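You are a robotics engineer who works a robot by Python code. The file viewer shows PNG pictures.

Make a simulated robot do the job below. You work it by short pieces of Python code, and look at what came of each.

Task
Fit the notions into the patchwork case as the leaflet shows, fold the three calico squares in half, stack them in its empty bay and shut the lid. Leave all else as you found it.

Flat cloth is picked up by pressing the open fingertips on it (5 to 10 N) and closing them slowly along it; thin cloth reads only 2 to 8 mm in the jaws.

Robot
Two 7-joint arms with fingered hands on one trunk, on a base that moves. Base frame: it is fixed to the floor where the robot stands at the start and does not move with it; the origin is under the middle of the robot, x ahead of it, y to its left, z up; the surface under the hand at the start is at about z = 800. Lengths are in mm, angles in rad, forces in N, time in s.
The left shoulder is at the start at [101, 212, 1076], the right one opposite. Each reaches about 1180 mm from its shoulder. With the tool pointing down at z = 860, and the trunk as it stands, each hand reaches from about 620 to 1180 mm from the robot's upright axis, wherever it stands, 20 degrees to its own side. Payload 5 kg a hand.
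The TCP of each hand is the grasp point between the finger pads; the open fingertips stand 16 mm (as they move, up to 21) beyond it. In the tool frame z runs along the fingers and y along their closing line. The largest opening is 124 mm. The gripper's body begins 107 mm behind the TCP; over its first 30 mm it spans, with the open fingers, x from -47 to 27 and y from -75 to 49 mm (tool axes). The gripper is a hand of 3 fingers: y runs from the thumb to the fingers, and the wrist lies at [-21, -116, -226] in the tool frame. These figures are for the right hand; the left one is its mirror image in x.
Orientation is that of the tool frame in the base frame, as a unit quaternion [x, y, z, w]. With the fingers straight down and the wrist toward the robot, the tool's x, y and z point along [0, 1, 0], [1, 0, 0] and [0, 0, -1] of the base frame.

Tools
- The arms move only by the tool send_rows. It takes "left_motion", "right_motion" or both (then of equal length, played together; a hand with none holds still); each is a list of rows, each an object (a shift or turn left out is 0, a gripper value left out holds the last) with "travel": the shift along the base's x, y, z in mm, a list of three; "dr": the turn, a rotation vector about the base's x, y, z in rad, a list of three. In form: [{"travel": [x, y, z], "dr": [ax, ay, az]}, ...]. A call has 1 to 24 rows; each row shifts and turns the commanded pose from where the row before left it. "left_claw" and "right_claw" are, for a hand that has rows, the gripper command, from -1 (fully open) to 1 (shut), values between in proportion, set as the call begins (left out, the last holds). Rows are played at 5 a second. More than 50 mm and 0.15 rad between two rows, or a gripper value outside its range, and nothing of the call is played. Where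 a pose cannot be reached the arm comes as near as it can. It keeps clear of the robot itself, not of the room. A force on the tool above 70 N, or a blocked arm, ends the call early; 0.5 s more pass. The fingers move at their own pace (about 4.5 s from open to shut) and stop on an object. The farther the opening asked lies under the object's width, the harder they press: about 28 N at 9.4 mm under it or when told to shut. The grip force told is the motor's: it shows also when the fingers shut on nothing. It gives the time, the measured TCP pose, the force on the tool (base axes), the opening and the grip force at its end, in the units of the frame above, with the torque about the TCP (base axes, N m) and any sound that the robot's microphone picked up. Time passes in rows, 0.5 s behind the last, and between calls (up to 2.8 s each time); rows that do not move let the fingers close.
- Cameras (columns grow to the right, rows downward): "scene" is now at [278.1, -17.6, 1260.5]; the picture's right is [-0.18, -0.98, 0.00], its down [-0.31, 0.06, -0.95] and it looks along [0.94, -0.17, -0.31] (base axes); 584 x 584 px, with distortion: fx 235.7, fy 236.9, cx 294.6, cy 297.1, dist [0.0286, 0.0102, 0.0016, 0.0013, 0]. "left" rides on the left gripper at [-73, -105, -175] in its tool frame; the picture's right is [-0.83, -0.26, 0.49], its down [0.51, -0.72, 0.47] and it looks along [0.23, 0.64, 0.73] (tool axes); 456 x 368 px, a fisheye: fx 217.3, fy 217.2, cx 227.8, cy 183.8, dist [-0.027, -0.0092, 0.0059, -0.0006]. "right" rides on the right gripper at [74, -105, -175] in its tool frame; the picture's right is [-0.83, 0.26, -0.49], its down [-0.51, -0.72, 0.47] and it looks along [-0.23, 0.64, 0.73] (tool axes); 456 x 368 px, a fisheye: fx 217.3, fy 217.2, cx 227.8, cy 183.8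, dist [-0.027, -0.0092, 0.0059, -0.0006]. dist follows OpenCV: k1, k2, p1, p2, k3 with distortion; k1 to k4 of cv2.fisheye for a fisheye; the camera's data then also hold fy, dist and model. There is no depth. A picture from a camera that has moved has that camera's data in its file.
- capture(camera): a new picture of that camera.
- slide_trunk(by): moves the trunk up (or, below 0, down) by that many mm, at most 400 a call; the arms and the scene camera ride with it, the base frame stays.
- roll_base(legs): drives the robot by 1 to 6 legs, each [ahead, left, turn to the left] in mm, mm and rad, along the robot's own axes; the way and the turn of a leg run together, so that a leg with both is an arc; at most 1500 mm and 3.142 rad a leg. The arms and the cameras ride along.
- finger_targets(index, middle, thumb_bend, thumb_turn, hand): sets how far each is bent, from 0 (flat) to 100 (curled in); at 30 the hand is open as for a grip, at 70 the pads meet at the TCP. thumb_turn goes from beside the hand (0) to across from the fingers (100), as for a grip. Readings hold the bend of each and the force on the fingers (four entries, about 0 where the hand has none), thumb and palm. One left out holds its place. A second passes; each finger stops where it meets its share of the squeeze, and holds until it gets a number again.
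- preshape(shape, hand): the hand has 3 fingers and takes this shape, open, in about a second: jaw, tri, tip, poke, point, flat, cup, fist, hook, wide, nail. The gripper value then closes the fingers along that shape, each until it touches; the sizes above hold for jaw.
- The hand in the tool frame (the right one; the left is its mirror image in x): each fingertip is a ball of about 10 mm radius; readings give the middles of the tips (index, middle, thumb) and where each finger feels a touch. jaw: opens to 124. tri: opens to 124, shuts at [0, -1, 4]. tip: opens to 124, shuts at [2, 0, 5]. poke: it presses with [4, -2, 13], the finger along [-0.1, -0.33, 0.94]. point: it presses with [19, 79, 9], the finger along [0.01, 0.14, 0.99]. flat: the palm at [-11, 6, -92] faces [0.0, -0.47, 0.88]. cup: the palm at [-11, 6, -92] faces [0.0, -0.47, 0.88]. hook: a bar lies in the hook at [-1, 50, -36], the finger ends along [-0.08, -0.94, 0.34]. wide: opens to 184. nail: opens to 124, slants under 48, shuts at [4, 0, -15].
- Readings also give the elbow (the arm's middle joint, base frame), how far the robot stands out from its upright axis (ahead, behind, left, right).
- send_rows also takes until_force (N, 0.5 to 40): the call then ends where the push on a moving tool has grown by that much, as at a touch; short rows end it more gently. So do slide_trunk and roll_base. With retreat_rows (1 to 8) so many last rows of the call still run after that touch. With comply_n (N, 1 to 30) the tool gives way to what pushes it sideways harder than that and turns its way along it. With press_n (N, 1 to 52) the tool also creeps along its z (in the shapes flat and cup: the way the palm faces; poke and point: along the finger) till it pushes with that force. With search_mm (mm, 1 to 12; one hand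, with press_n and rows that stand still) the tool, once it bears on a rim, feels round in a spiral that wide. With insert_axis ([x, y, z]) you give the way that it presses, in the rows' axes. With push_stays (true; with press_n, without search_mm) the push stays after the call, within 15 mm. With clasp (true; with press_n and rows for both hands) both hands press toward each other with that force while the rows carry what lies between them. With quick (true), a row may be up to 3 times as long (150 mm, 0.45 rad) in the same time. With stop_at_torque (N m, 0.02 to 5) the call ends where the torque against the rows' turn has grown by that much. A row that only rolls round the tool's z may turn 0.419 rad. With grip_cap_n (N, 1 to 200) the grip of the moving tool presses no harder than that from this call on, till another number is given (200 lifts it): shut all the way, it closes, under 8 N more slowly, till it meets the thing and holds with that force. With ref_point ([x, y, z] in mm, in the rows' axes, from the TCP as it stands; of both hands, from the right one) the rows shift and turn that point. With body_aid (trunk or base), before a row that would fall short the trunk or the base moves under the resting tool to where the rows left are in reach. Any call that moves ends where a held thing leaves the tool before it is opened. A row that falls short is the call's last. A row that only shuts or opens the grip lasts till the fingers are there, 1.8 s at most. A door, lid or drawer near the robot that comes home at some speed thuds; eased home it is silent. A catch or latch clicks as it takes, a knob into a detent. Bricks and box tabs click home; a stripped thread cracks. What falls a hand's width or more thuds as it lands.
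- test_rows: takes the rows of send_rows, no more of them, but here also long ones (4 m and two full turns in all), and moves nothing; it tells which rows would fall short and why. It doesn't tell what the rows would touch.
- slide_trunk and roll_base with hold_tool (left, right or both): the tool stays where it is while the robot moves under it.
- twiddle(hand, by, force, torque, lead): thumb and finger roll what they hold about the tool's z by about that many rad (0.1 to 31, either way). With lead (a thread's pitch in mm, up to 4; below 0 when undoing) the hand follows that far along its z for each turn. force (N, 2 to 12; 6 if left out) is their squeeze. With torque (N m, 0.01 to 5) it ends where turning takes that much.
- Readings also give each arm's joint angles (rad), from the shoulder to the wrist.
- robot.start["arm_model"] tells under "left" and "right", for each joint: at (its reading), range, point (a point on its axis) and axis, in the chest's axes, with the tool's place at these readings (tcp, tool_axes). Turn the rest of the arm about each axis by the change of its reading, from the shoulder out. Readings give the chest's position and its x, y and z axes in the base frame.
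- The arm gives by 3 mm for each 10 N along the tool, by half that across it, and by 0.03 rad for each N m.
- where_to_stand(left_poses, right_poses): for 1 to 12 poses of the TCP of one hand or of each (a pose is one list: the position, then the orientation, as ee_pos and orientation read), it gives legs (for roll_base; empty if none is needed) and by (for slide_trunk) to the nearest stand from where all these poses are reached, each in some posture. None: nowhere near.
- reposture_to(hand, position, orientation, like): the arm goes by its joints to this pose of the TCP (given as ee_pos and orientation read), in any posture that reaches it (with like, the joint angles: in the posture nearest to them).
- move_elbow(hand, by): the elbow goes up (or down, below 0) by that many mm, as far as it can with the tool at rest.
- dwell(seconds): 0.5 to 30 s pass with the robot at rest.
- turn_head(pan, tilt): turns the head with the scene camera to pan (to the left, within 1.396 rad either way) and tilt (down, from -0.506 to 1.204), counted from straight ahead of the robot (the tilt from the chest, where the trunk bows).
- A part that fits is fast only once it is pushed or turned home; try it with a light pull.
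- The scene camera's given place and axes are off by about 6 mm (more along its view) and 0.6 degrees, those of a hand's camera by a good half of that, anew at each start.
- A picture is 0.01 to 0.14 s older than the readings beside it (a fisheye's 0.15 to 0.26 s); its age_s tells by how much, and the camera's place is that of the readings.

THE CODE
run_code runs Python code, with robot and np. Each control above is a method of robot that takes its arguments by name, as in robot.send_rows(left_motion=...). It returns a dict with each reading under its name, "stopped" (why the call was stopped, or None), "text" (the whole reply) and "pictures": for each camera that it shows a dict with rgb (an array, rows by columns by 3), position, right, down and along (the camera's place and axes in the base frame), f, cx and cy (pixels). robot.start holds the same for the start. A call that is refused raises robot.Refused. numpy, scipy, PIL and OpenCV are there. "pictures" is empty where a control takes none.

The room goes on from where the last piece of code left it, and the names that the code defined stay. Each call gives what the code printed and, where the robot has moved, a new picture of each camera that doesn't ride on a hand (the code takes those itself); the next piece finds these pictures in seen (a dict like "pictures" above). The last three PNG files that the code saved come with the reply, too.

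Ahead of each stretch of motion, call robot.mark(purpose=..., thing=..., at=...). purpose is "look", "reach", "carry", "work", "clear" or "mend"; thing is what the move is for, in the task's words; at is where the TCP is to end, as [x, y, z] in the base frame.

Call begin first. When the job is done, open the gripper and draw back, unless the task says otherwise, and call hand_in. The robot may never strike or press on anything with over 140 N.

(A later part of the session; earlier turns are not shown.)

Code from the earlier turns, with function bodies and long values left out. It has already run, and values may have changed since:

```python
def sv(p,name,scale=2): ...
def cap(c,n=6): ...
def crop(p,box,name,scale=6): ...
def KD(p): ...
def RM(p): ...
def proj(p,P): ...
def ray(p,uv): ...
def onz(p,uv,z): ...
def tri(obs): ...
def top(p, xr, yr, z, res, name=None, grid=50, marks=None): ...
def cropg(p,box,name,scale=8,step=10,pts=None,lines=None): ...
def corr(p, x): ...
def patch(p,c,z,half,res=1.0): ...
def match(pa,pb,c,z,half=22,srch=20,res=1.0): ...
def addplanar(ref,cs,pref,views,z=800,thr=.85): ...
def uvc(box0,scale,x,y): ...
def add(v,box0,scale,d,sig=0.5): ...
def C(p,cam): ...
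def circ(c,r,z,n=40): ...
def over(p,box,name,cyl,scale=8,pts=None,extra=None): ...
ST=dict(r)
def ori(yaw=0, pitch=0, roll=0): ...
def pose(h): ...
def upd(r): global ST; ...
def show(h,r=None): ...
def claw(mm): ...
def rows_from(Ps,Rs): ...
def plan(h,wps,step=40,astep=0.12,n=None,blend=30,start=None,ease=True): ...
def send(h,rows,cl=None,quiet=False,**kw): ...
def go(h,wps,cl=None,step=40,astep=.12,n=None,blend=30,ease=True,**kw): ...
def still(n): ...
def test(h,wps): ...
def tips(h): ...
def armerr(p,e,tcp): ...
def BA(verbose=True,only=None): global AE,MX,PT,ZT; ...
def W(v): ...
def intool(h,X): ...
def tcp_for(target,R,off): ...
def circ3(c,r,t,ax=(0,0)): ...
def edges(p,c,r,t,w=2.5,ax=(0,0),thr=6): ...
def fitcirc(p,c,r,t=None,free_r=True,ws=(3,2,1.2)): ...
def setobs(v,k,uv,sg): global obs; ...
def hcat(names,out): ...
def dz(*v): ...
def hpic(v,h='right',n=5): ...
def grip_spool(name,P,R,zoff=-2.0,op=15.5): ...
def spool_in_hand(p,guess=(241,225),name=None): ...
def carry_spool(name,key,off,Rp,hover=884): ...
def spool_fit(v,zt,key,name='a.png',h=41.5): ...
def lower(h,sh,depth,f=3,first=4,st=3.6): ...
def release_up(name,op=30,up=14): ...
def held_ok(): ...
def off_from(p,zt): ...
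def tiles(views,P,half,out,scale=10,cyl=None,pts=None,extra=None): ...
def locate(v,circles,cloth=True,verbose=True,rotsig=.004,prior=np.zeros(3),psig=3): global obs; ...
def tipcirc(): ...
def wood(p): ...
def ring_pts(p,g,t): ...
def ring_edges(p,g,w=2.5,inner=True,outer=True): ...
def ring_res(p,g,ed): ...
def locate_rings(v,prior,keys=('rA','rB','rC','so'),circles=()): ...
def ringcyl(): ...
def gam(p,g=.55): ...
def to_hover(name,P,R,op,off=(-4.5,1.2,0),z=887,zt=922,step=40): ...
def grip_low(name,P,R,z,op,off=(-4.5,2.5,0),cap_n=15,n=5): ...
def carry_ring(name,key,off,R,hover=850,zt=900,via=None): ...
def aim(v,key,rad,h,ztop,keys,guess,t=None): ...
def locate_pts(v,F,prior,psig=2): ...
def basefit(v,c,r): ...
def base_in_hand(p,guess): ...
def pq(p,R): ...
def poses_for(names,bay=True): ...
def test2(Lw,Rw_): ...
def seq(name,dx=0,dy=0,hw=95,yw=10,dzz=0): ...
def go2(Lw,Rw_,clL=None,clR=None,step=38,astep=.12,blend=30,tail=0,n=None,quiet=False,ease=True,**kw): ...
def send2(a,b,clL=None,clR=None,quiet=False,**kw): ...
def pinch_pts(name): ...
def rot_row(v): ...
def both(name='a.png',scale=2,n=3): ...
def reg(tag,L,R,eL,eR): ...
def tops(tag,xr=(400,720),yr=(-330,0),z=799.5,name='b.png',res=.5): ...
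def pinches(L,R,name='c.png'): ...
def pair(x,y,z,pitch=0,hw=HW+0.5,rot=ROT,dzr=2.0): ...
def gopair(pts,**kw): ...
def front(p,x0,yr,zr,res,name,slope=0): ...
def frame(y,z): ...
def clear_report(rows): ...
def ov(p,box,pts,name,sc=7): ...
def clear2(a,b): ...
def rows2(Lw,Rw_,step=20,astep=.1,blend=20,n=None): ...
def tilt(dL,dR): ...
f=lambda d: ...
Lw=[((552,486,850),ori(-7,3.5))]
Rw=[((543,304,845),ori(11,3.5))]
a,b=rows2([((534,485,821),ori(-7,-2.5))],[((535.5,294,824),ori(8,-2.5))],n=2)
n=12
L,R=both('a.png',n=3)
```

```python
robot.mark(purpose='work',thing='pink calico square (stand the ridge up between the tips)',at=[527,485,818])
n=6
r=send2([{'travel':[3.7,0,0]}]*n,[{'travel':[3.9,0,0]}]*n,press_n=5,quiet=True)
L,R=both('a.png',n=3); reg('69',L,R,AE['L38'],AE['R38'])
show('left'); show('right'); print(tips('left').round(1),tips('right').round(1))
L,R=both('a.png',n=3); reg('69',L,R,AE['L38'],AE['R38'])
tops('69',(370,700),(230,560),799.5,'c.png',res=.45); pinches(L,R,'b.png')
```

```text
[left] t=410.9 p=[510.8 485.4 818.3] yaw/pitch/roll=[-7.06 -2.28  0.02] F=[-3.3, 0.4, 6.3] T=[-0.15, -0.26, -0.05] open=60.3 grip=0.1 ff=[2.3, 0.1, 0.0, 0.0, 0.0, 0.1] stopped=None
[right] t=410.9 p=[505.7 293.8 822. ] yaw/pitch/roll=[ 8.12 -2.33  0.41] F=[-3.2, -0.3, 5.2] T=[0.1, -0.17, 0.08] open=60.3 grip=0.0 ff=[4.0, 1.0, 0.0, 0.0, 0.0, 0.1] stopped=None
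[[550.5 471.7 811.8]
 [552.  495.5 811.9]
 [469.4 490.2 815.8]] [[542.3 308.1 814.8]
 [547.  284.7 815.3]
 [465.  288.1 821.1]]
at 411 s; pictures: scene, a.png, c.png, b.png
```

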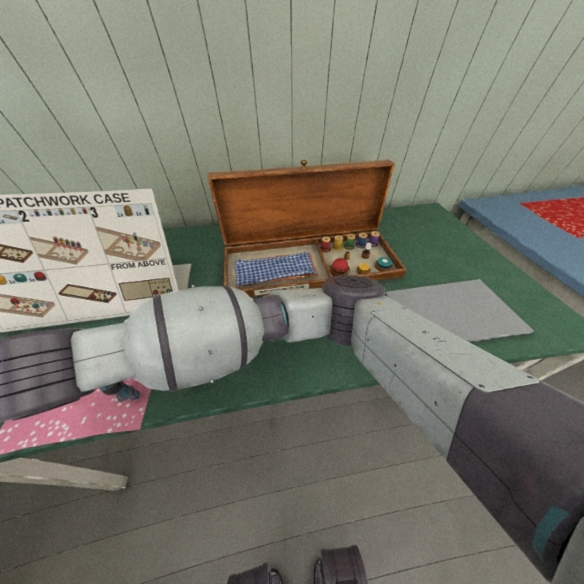

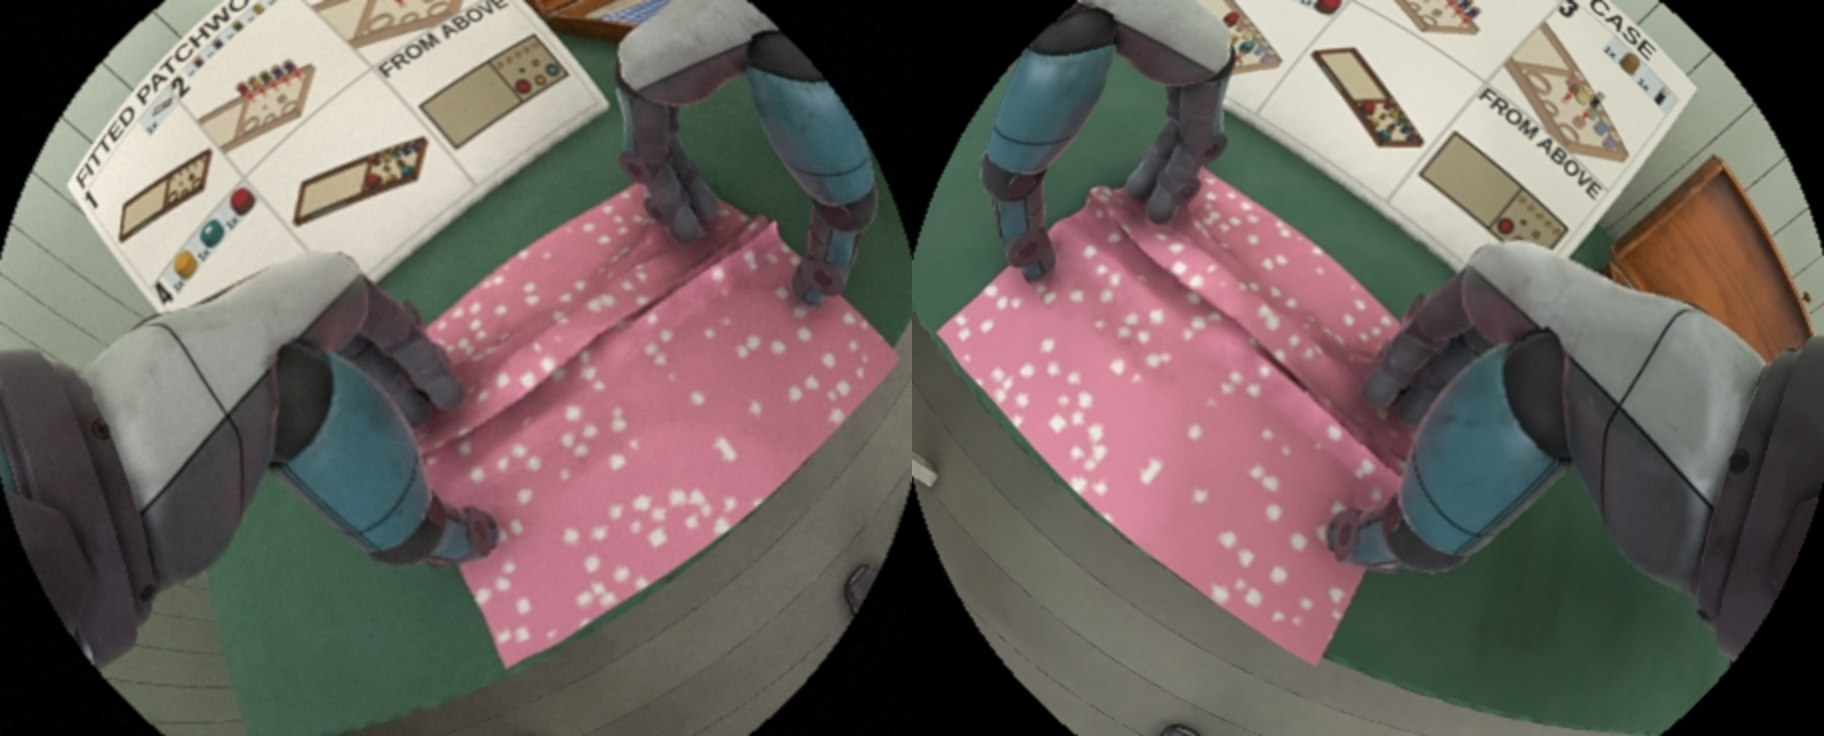

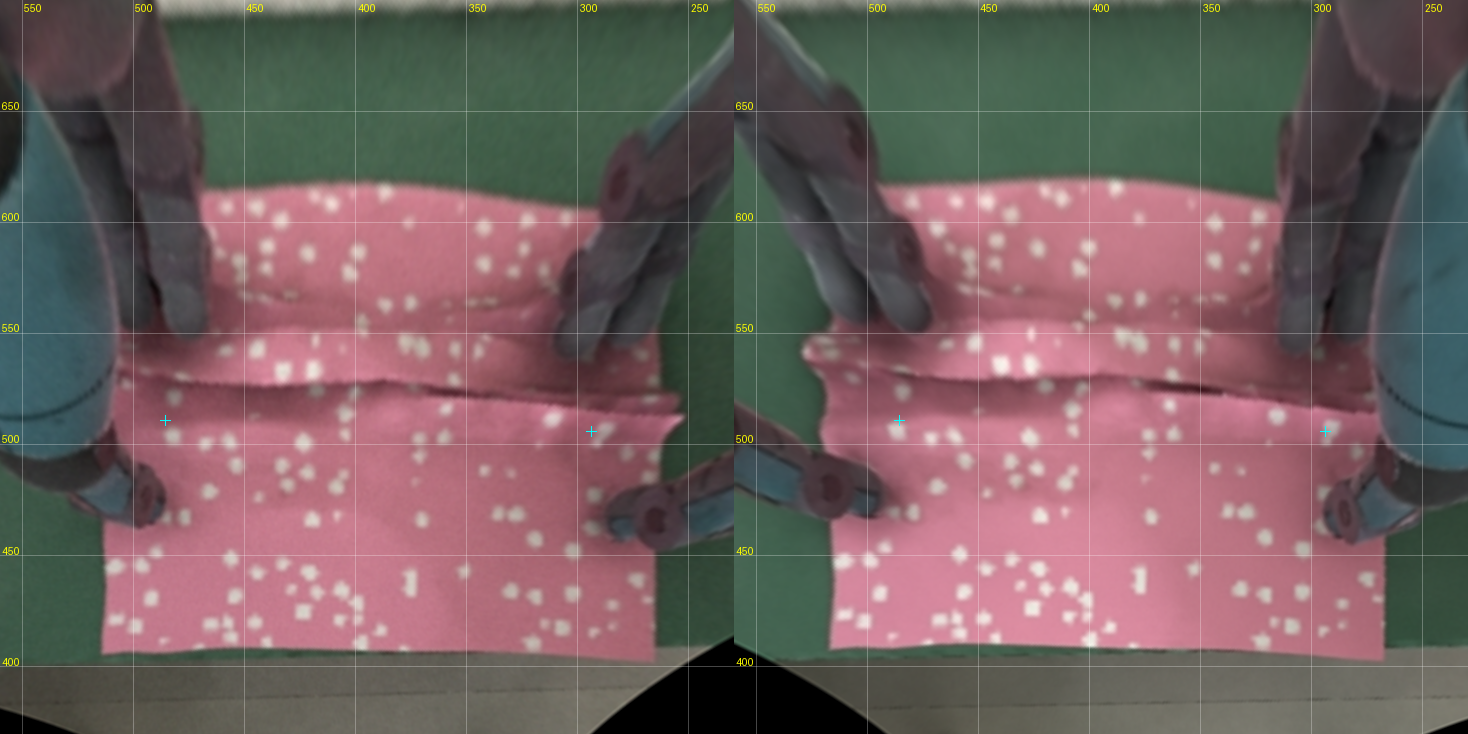

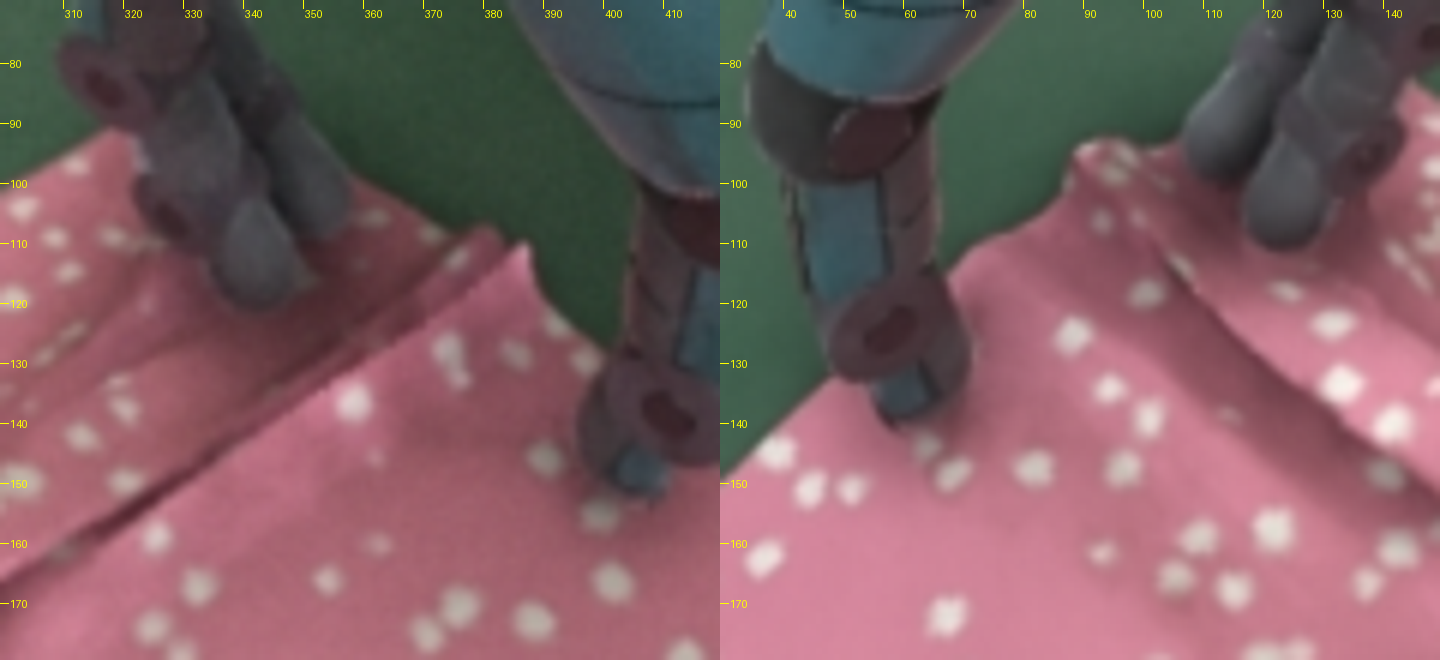

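```python
robot.mark(purpose='mend',thing='pink calico square (smooth it flat)',at=[620,485,818])
r=send2([{'travel':[0,0,12]},{'travel':[3,0,10]}],[{'travel':[0,0,12]},{'travel':[3,0,10]}],quiet=True)
# narrow the hands and pitch them onto the fingers so that the thumbs ride clear of the wrinkles
a,b=rows2([((566,485,836),ori(-7,-2.5))],[((563,295,839),ori(8,-2.5))],n=6); r=send2(a+still(1),b+still(1),claw(26),claw(26),quiet=True)
show('left'); show('right'); print(ST['right_elbow']); print(tips('left').round(1),tips('right').round(1))
L,R=both('a.png',n=3); reg('70',L,R,AE['L38'],AE['R38'])
tops('70',(370,700),(230,560),799.5,'c.png',res=.45)
```

```text
[left] t=413.6 p=[566.9 484.7 836.3] yaw/pitch/roll=[-7.06 -2.43 -0.15] F=[-0.2, 0.2, -0.4] T=[-0.06, -0.06, -0.01] open=27.0 grip=0.0 ff=[0.0, 0.1, 0.0, 0.0, 0.0, 0.1] stopped=None
[right] t=413.6 p=[563.1 295.2 839.7] yaw/pitch/roll=[ 8.03 -2.2  -0.09] F=[-0.2, -0.3, 0.0] T=[0.02, -0.05, 0.03] open=26.8 grip=0.0 ff=[0.1, 0.1, 0.1, 0.0, 0.0, 0.1] stopped=None
[538.0, -174.0, 1017.9]
[[587.7 474.6 830.2]
 [591.6 496.3 830.6]
 [543.  488.1 834.4]] [[585.  306.7 833.5]
 [587.7 283.2 833.7]
 [539.7 291.8 837.8]]
at 414 s; pictures: scene, a.png, c.png
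```

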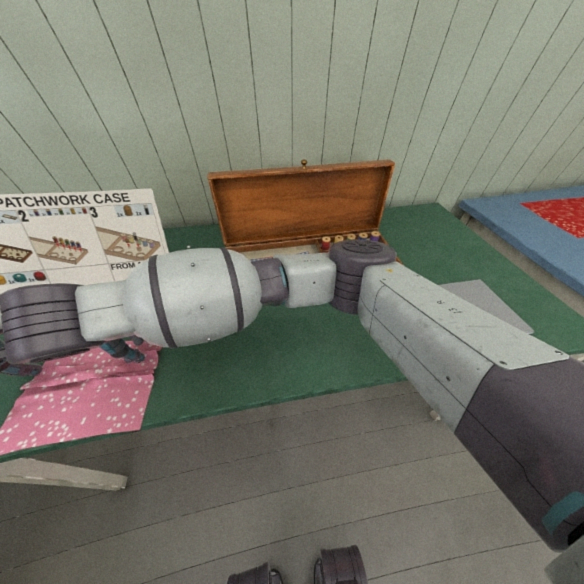

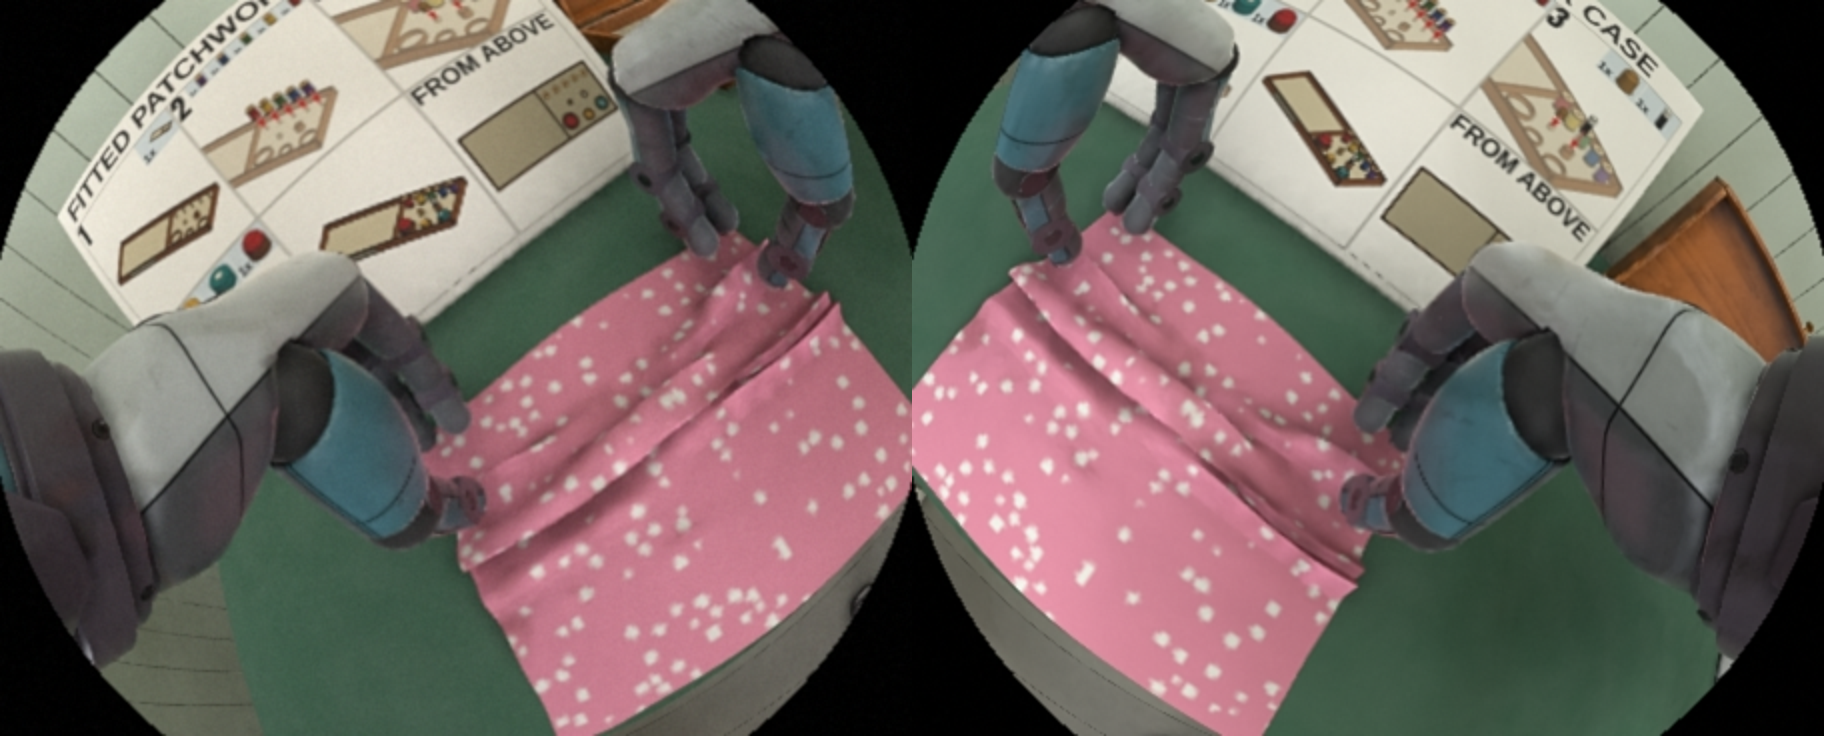

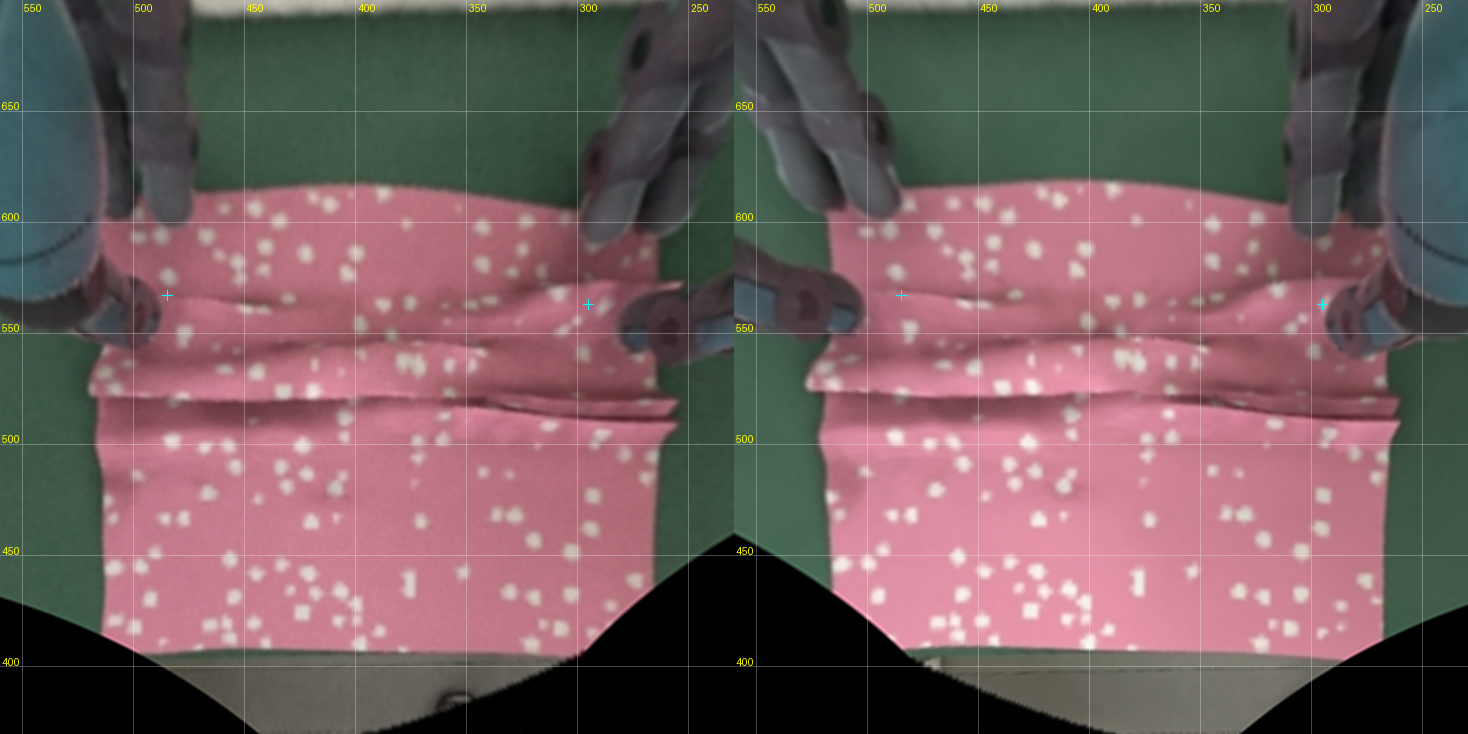

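```python
a,b=rows2([((568,485,821),ori(-7,-3))],[((563,295,824),ori(8,-3))],n=3); r=send2(a,b,quiet=True)
r=send2(still(4),still(4),press_n=5.5,quiet=True)
n=13
r=send2([{'travel':[4.7,0,0]}]*n+still(1),[{'travel':[5.2,0,0]}]*n+still(1),press_n=5.5)
L,R=both('a.png',n=3); reg('71',L,R,AE['L38'],AE['R38'])
tops('71',(380,710),(230,560),799.5,'c.png',res=.45)
```

```text
[left] t=419.1 p=[627.6 484.4 818.5] yaw/pitch/roll=[-7.06 -2.34 -0.23] F=[-2.7, 0.0, 6.8] T=[-0.14, -0.17, -0.03] open=25.0 grip=0.1 ff=[4.5, 0.0, 0.0, 0.1, 0.0, 0.0] stopped=None
[right] t=419.1 p=[627.5 295.8 822.6] yaw/pitch/roll=[ 8.45 -2.9   0.38] F=[-3.6, 0.7, 5.9] T=[0.1, -0.11, 0.08] open=27.3 grip=0.1 ff=[5.5, 0.1, 0.0, 0.0, 0.1, 0.0] stopped=None
   > left_touch: [[-12.8, 24.4, 17.4], -, -]
   > right_touch: [[13.4, 24.6, 15.6], -, -]
   > left joints allow a turn about the tool's z of: [3.316, -2.443]
   > right joints allow a turn about the tool's z of: [1.745, -4.014]
elbows [129.9, 689.0, 1151.0] [535.9, -183.1, 1012.0]
at 419 s; pictures: scene, a.png, c.png
```

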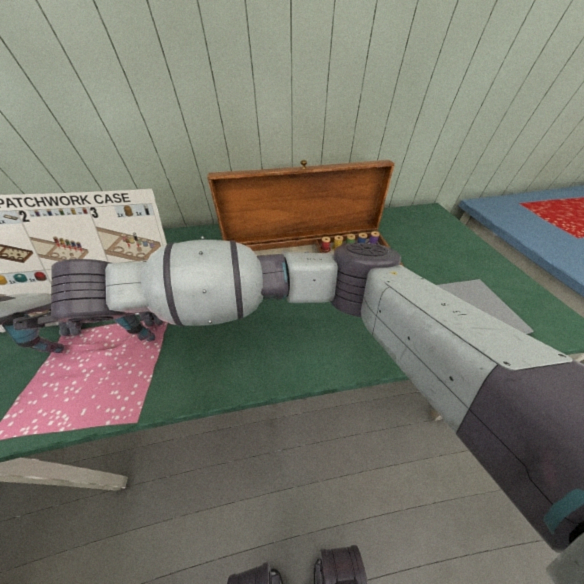

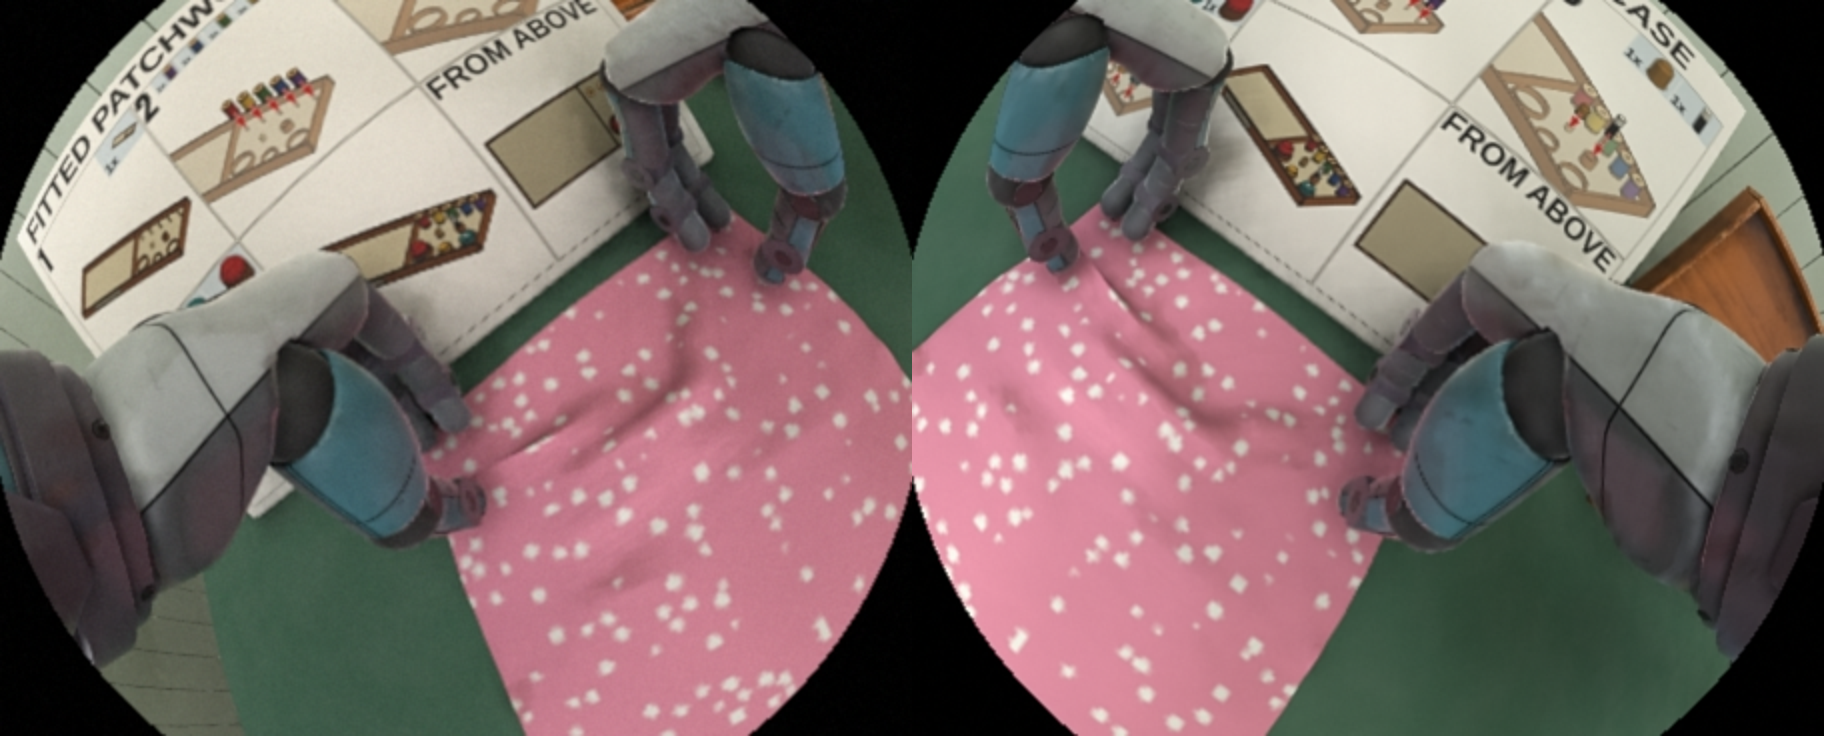

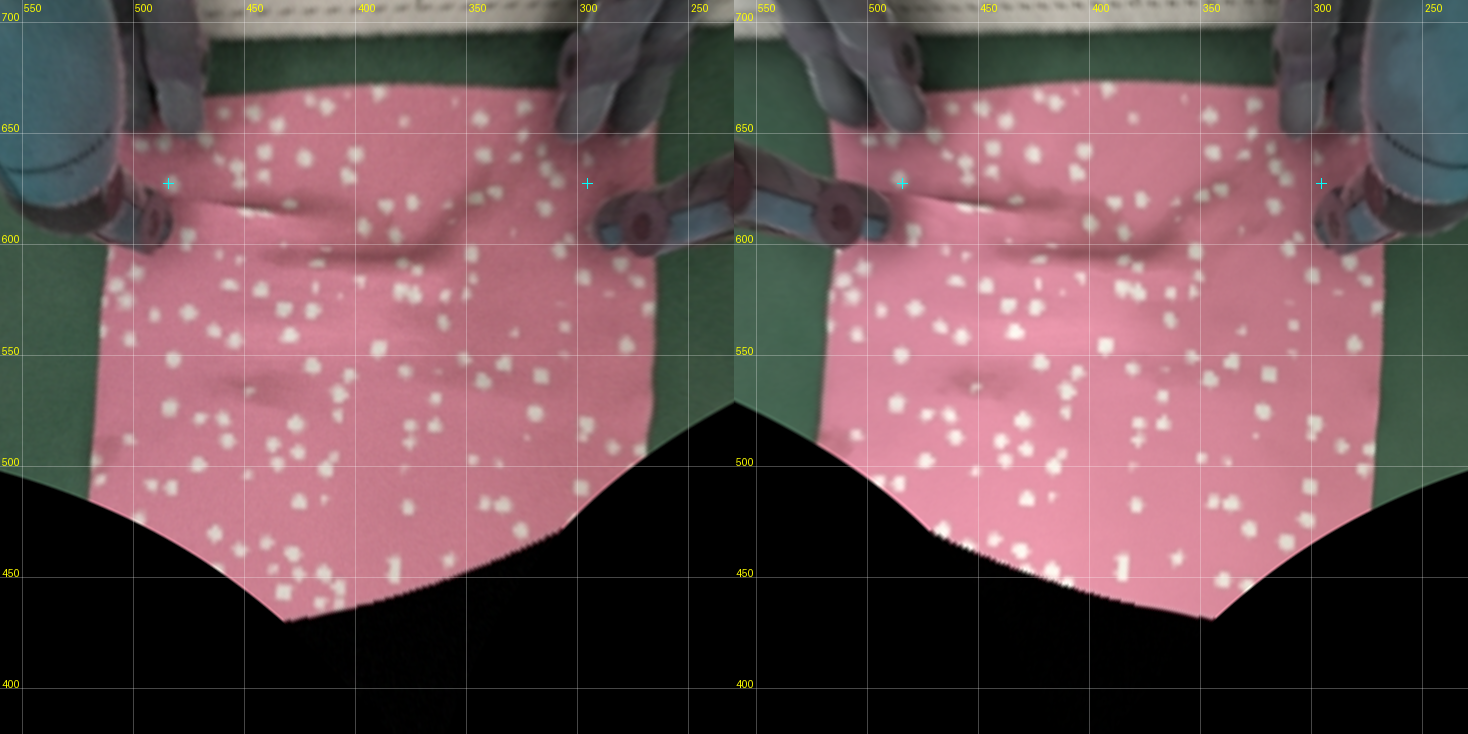

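```python
robot.mark(purpose='work',thing='pink calico square (push up a short ridge along its middle)',at=[546,490,818])
r=send2([{'travel':[0,0,10]},{'travel':[-4,0,8]}],[{'travel':[0,0,10]},{'travel':[-4,0,8]}],quiet=True)
a,b=rows2([((575,489.5,833),ori(-7,-4)),((566,489.5,821),ori(-7,-4))],[((568,295.5,836),ori(8,-4)),((559.5,295.5,824),ori(8,-4))],n=7,blend=10); r=send2(a,b,quiet=True)
r=send2(still(4),still(4),press_n=5.5,quiet=True)
n=6
r=send2([{'travel':[-3.5,0,0]}]*n+still(1),[{'travel':[-3.6,0,0]}]*n+still(1),press_n=5.5)
print(tips('left').round(1),tips('right').round(1))
L,R=both('a.png',n=3); reg('72',L,R,AE['L38'],AE['R38'])
tops('72',(380,710),(230,560),799.5,'c.png',res=.45); pinches(L,R,'b.png')
```

```text
[left] t=424.8 p=[546.9 490.2 818.5] yaw/pitch/roll=[-6.89 -3.74  0.1 ] F=[2.8, 1.1, 6.1] T=[-0.19, -0.2, 0.01] open=26.8 grip=0.1 ff=[2.9, 0.0, 0.0, 0.0, 0.0, 0.1] stopped=None
[right] t=424.8 p=[538.  295.2 821.8] yaw/pitch/roll=[ 7.95 -3.58 -0.08] F=[1.9, 0.1, 3.9] T=[-0.02, -0.11, 0.06] open=27.0 grip=0.1 ff=[0.1, 0.1, 0.0, 0.0, 0.0, 0.1] stopped=None
   > left_touch: [[-13.4, 25.1, 16.3], -, -]
   > left joints allow a turn about the tool's z of: [3.491, -2.269]
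   > right joints allow a turn about the tool's z of: [1.396, -4.363]
elbows [70.0, 690.1, 1207.0] [527.0, -170.0, 990.1]
[[569.  479.9 811.5]
 [571.2 503.1 811.9]
 [523.  493.5 817.2]] [[557.6 307.3 817. ]
 [563.8 283.2 815.5]
 [514.7 291.6 820.4]]
at 425 s; pictures: scene, a.png, c.png, b.png
```

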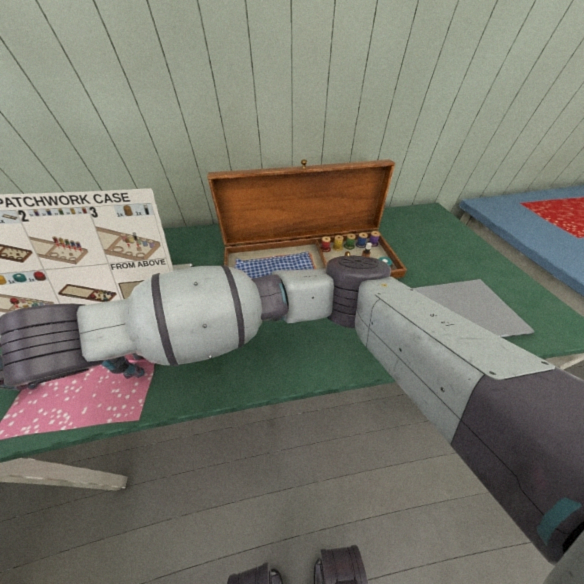

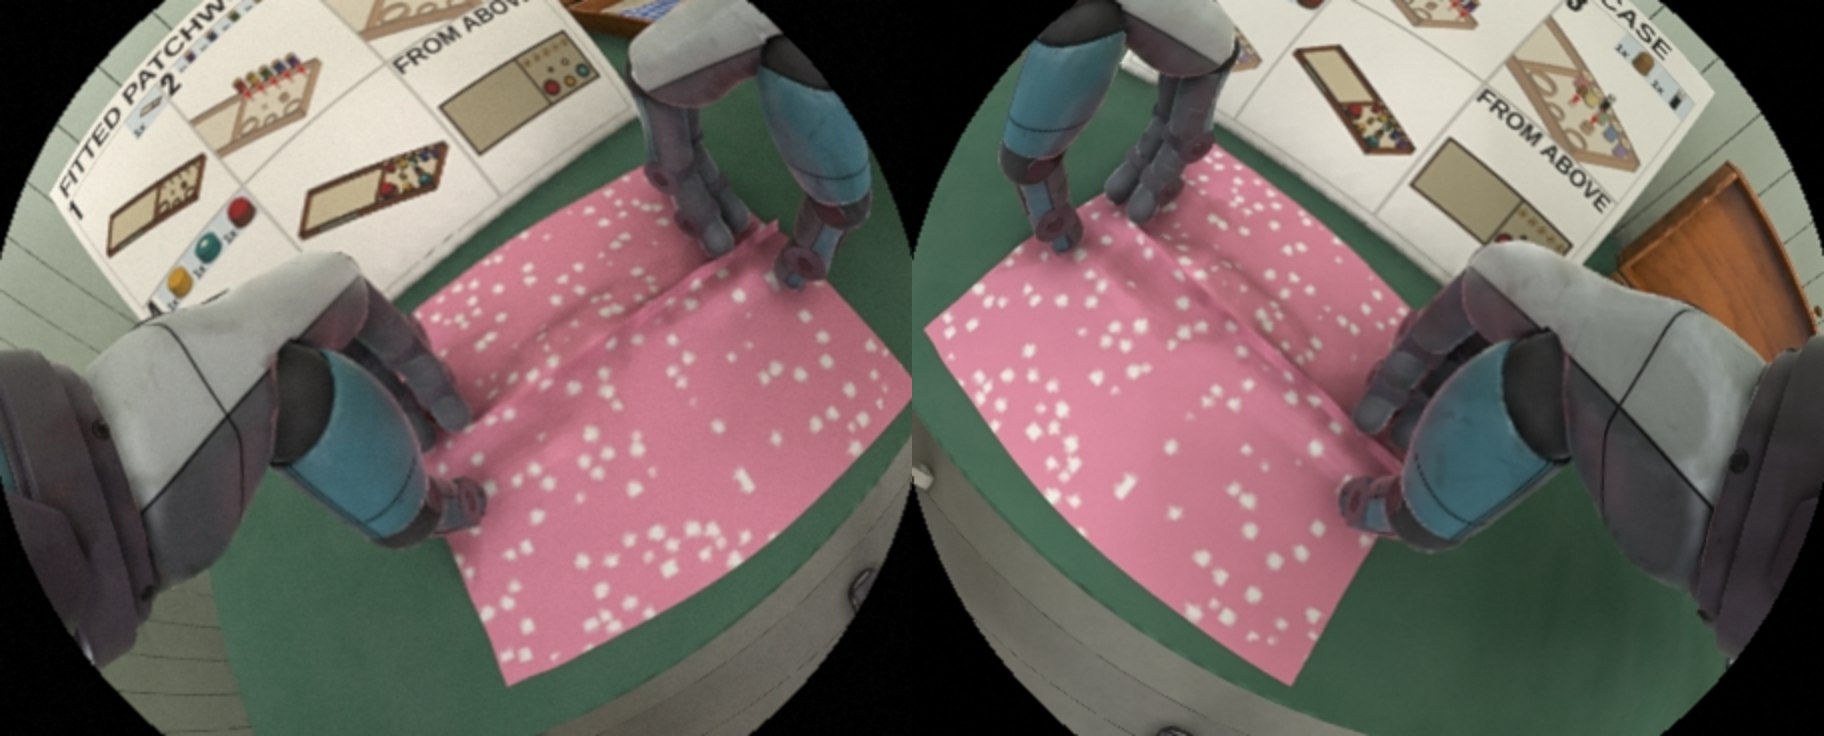

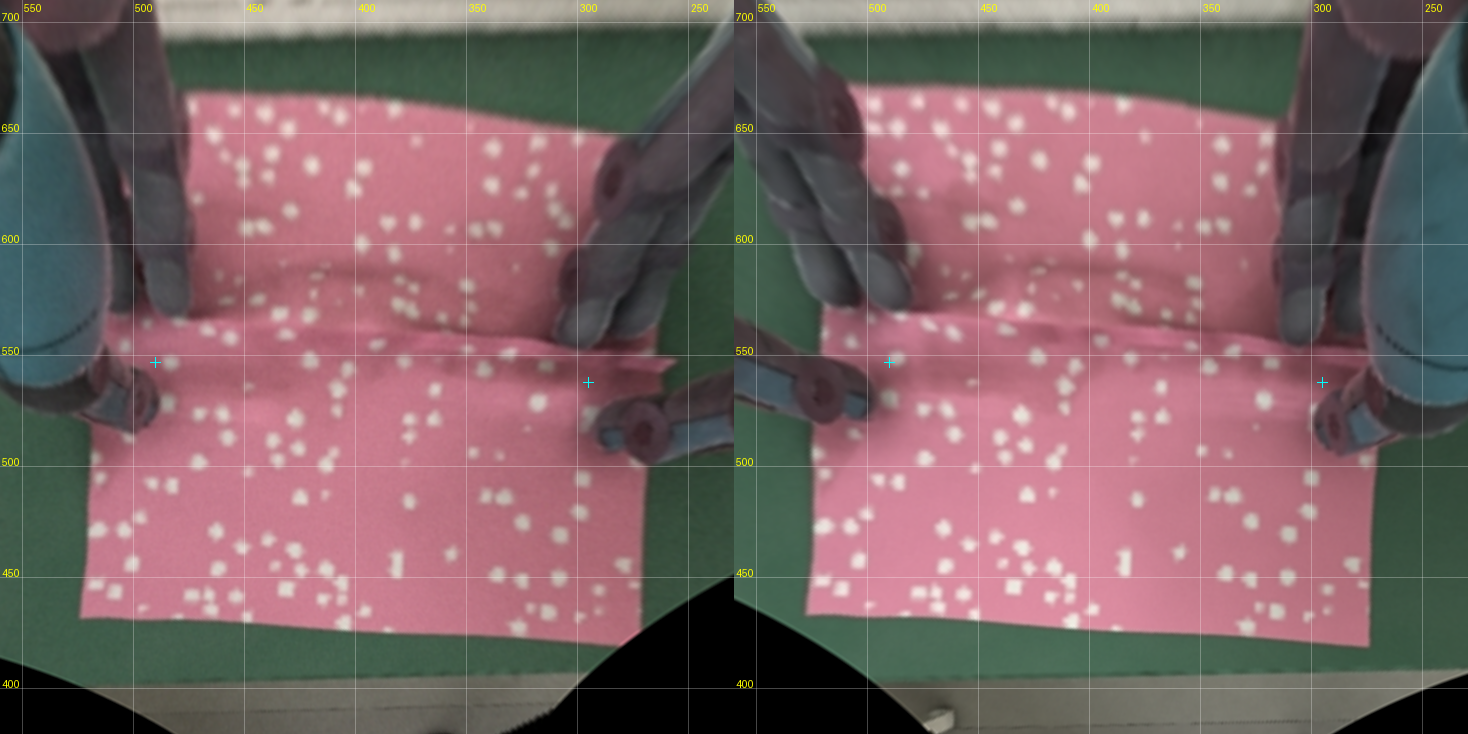

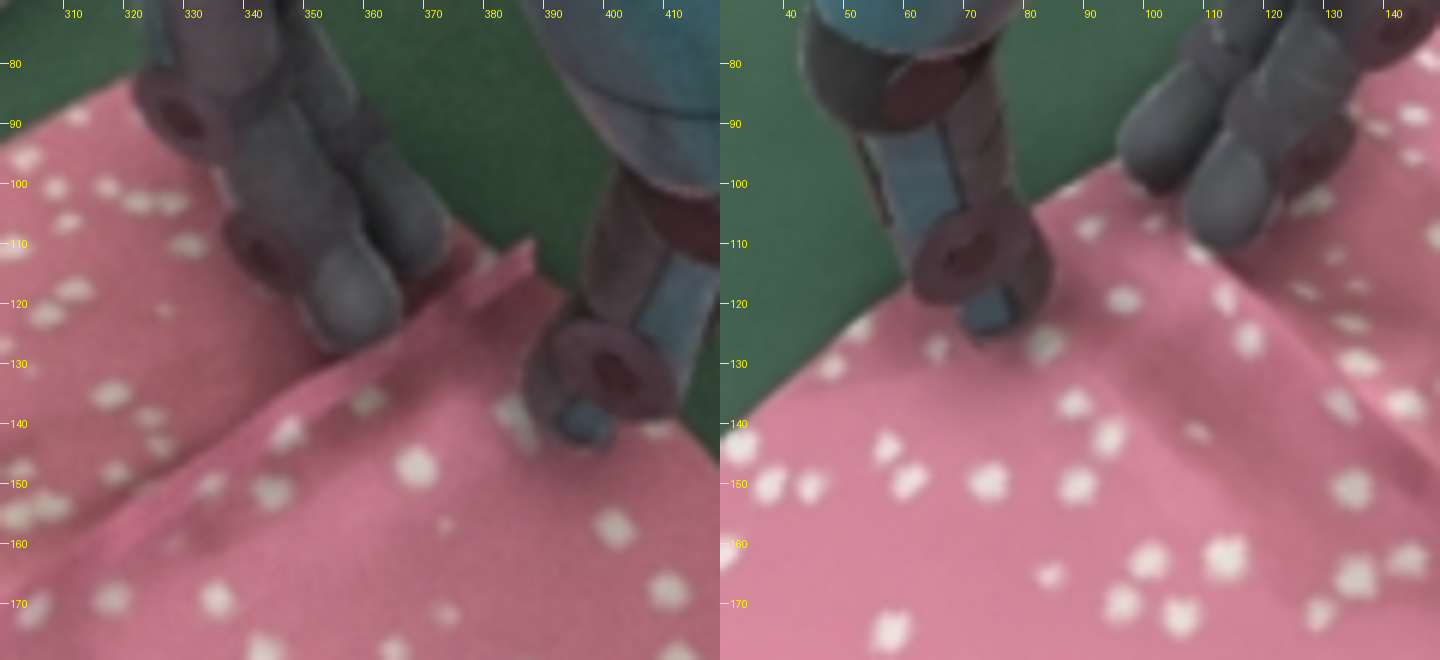

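```python
robot.mark(purpose='work',thing='pink calico square (pinch the ridge)',at=[538,295,820])
r=send('right',[{'dr':[0,-np.radians(1.6),0]}]*3+still(2),press_n=5)
r=send('right',still(8),cl=1,press_n=4.5,grip_cap_n=18)
print(ST['right_fingertips'],ST['right_bend'])
L,R=both('a.png',n=3); reg('73',L,R,AE['L38'],AE['R38'])
tops('73',(380,710),(230,560),799.5,'c.png',res=.45); pinches(L,R,'b.png')
```

```text
[right] t=426.5 p=[537.  295.1 820.9] yaw/pitch/roll=[ 7.87  0.61 -0.53] F=[-1.0, -0.4, 4.9] T=[0.07, -0.1, 0.03] open=26.5 grip=0.1 ff=[3.7, 0.0, 0.0, 0.0, 0.0, 0.0] stopped=None
   > left_mean force: [3.19, 0.68, 5.04]
   > left_touch: [[-13.9, 22.1, 15.8], -, -]
   > right_mean force: [-1.3, -0.22, 4.1]
   > right_touch: [[13.9, 25.2, 15.9], -, -]
   > right joints allow a turn about the tool's z of: [1.396, -4.538]
[right] t=430.2 p=[538.  295.1 821.4] yaw/pitch/roll=[ 7.71  0.44 -0.68] F=[2.0, -1.2, 4.6] T=[-0.1, -0.04, 0.04] open=0.0 grip=18.4 ff=[0.1, 0.0, 0.0, 0.1, 0.0, 0.0] stopped=None
   > left_mean force: [-2.84, 0.26, 5.84]
   > left_touch: [[-13.8, 22.1, 15.6], -, -]
   > right_mean force: [1.94, -0.89, 4.4]
   > right joints allow a turn about the tool's z of: [1.396, -4.538]
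[[8.0, 10.9, 3.2], [-15.3, 2.2, 5.8], [1.6, -6.7, 2.6]] [70.0, 71.0, 70.0, 100.0]
at 430 s; pictures: scene, a.png, c.png, b.png
```

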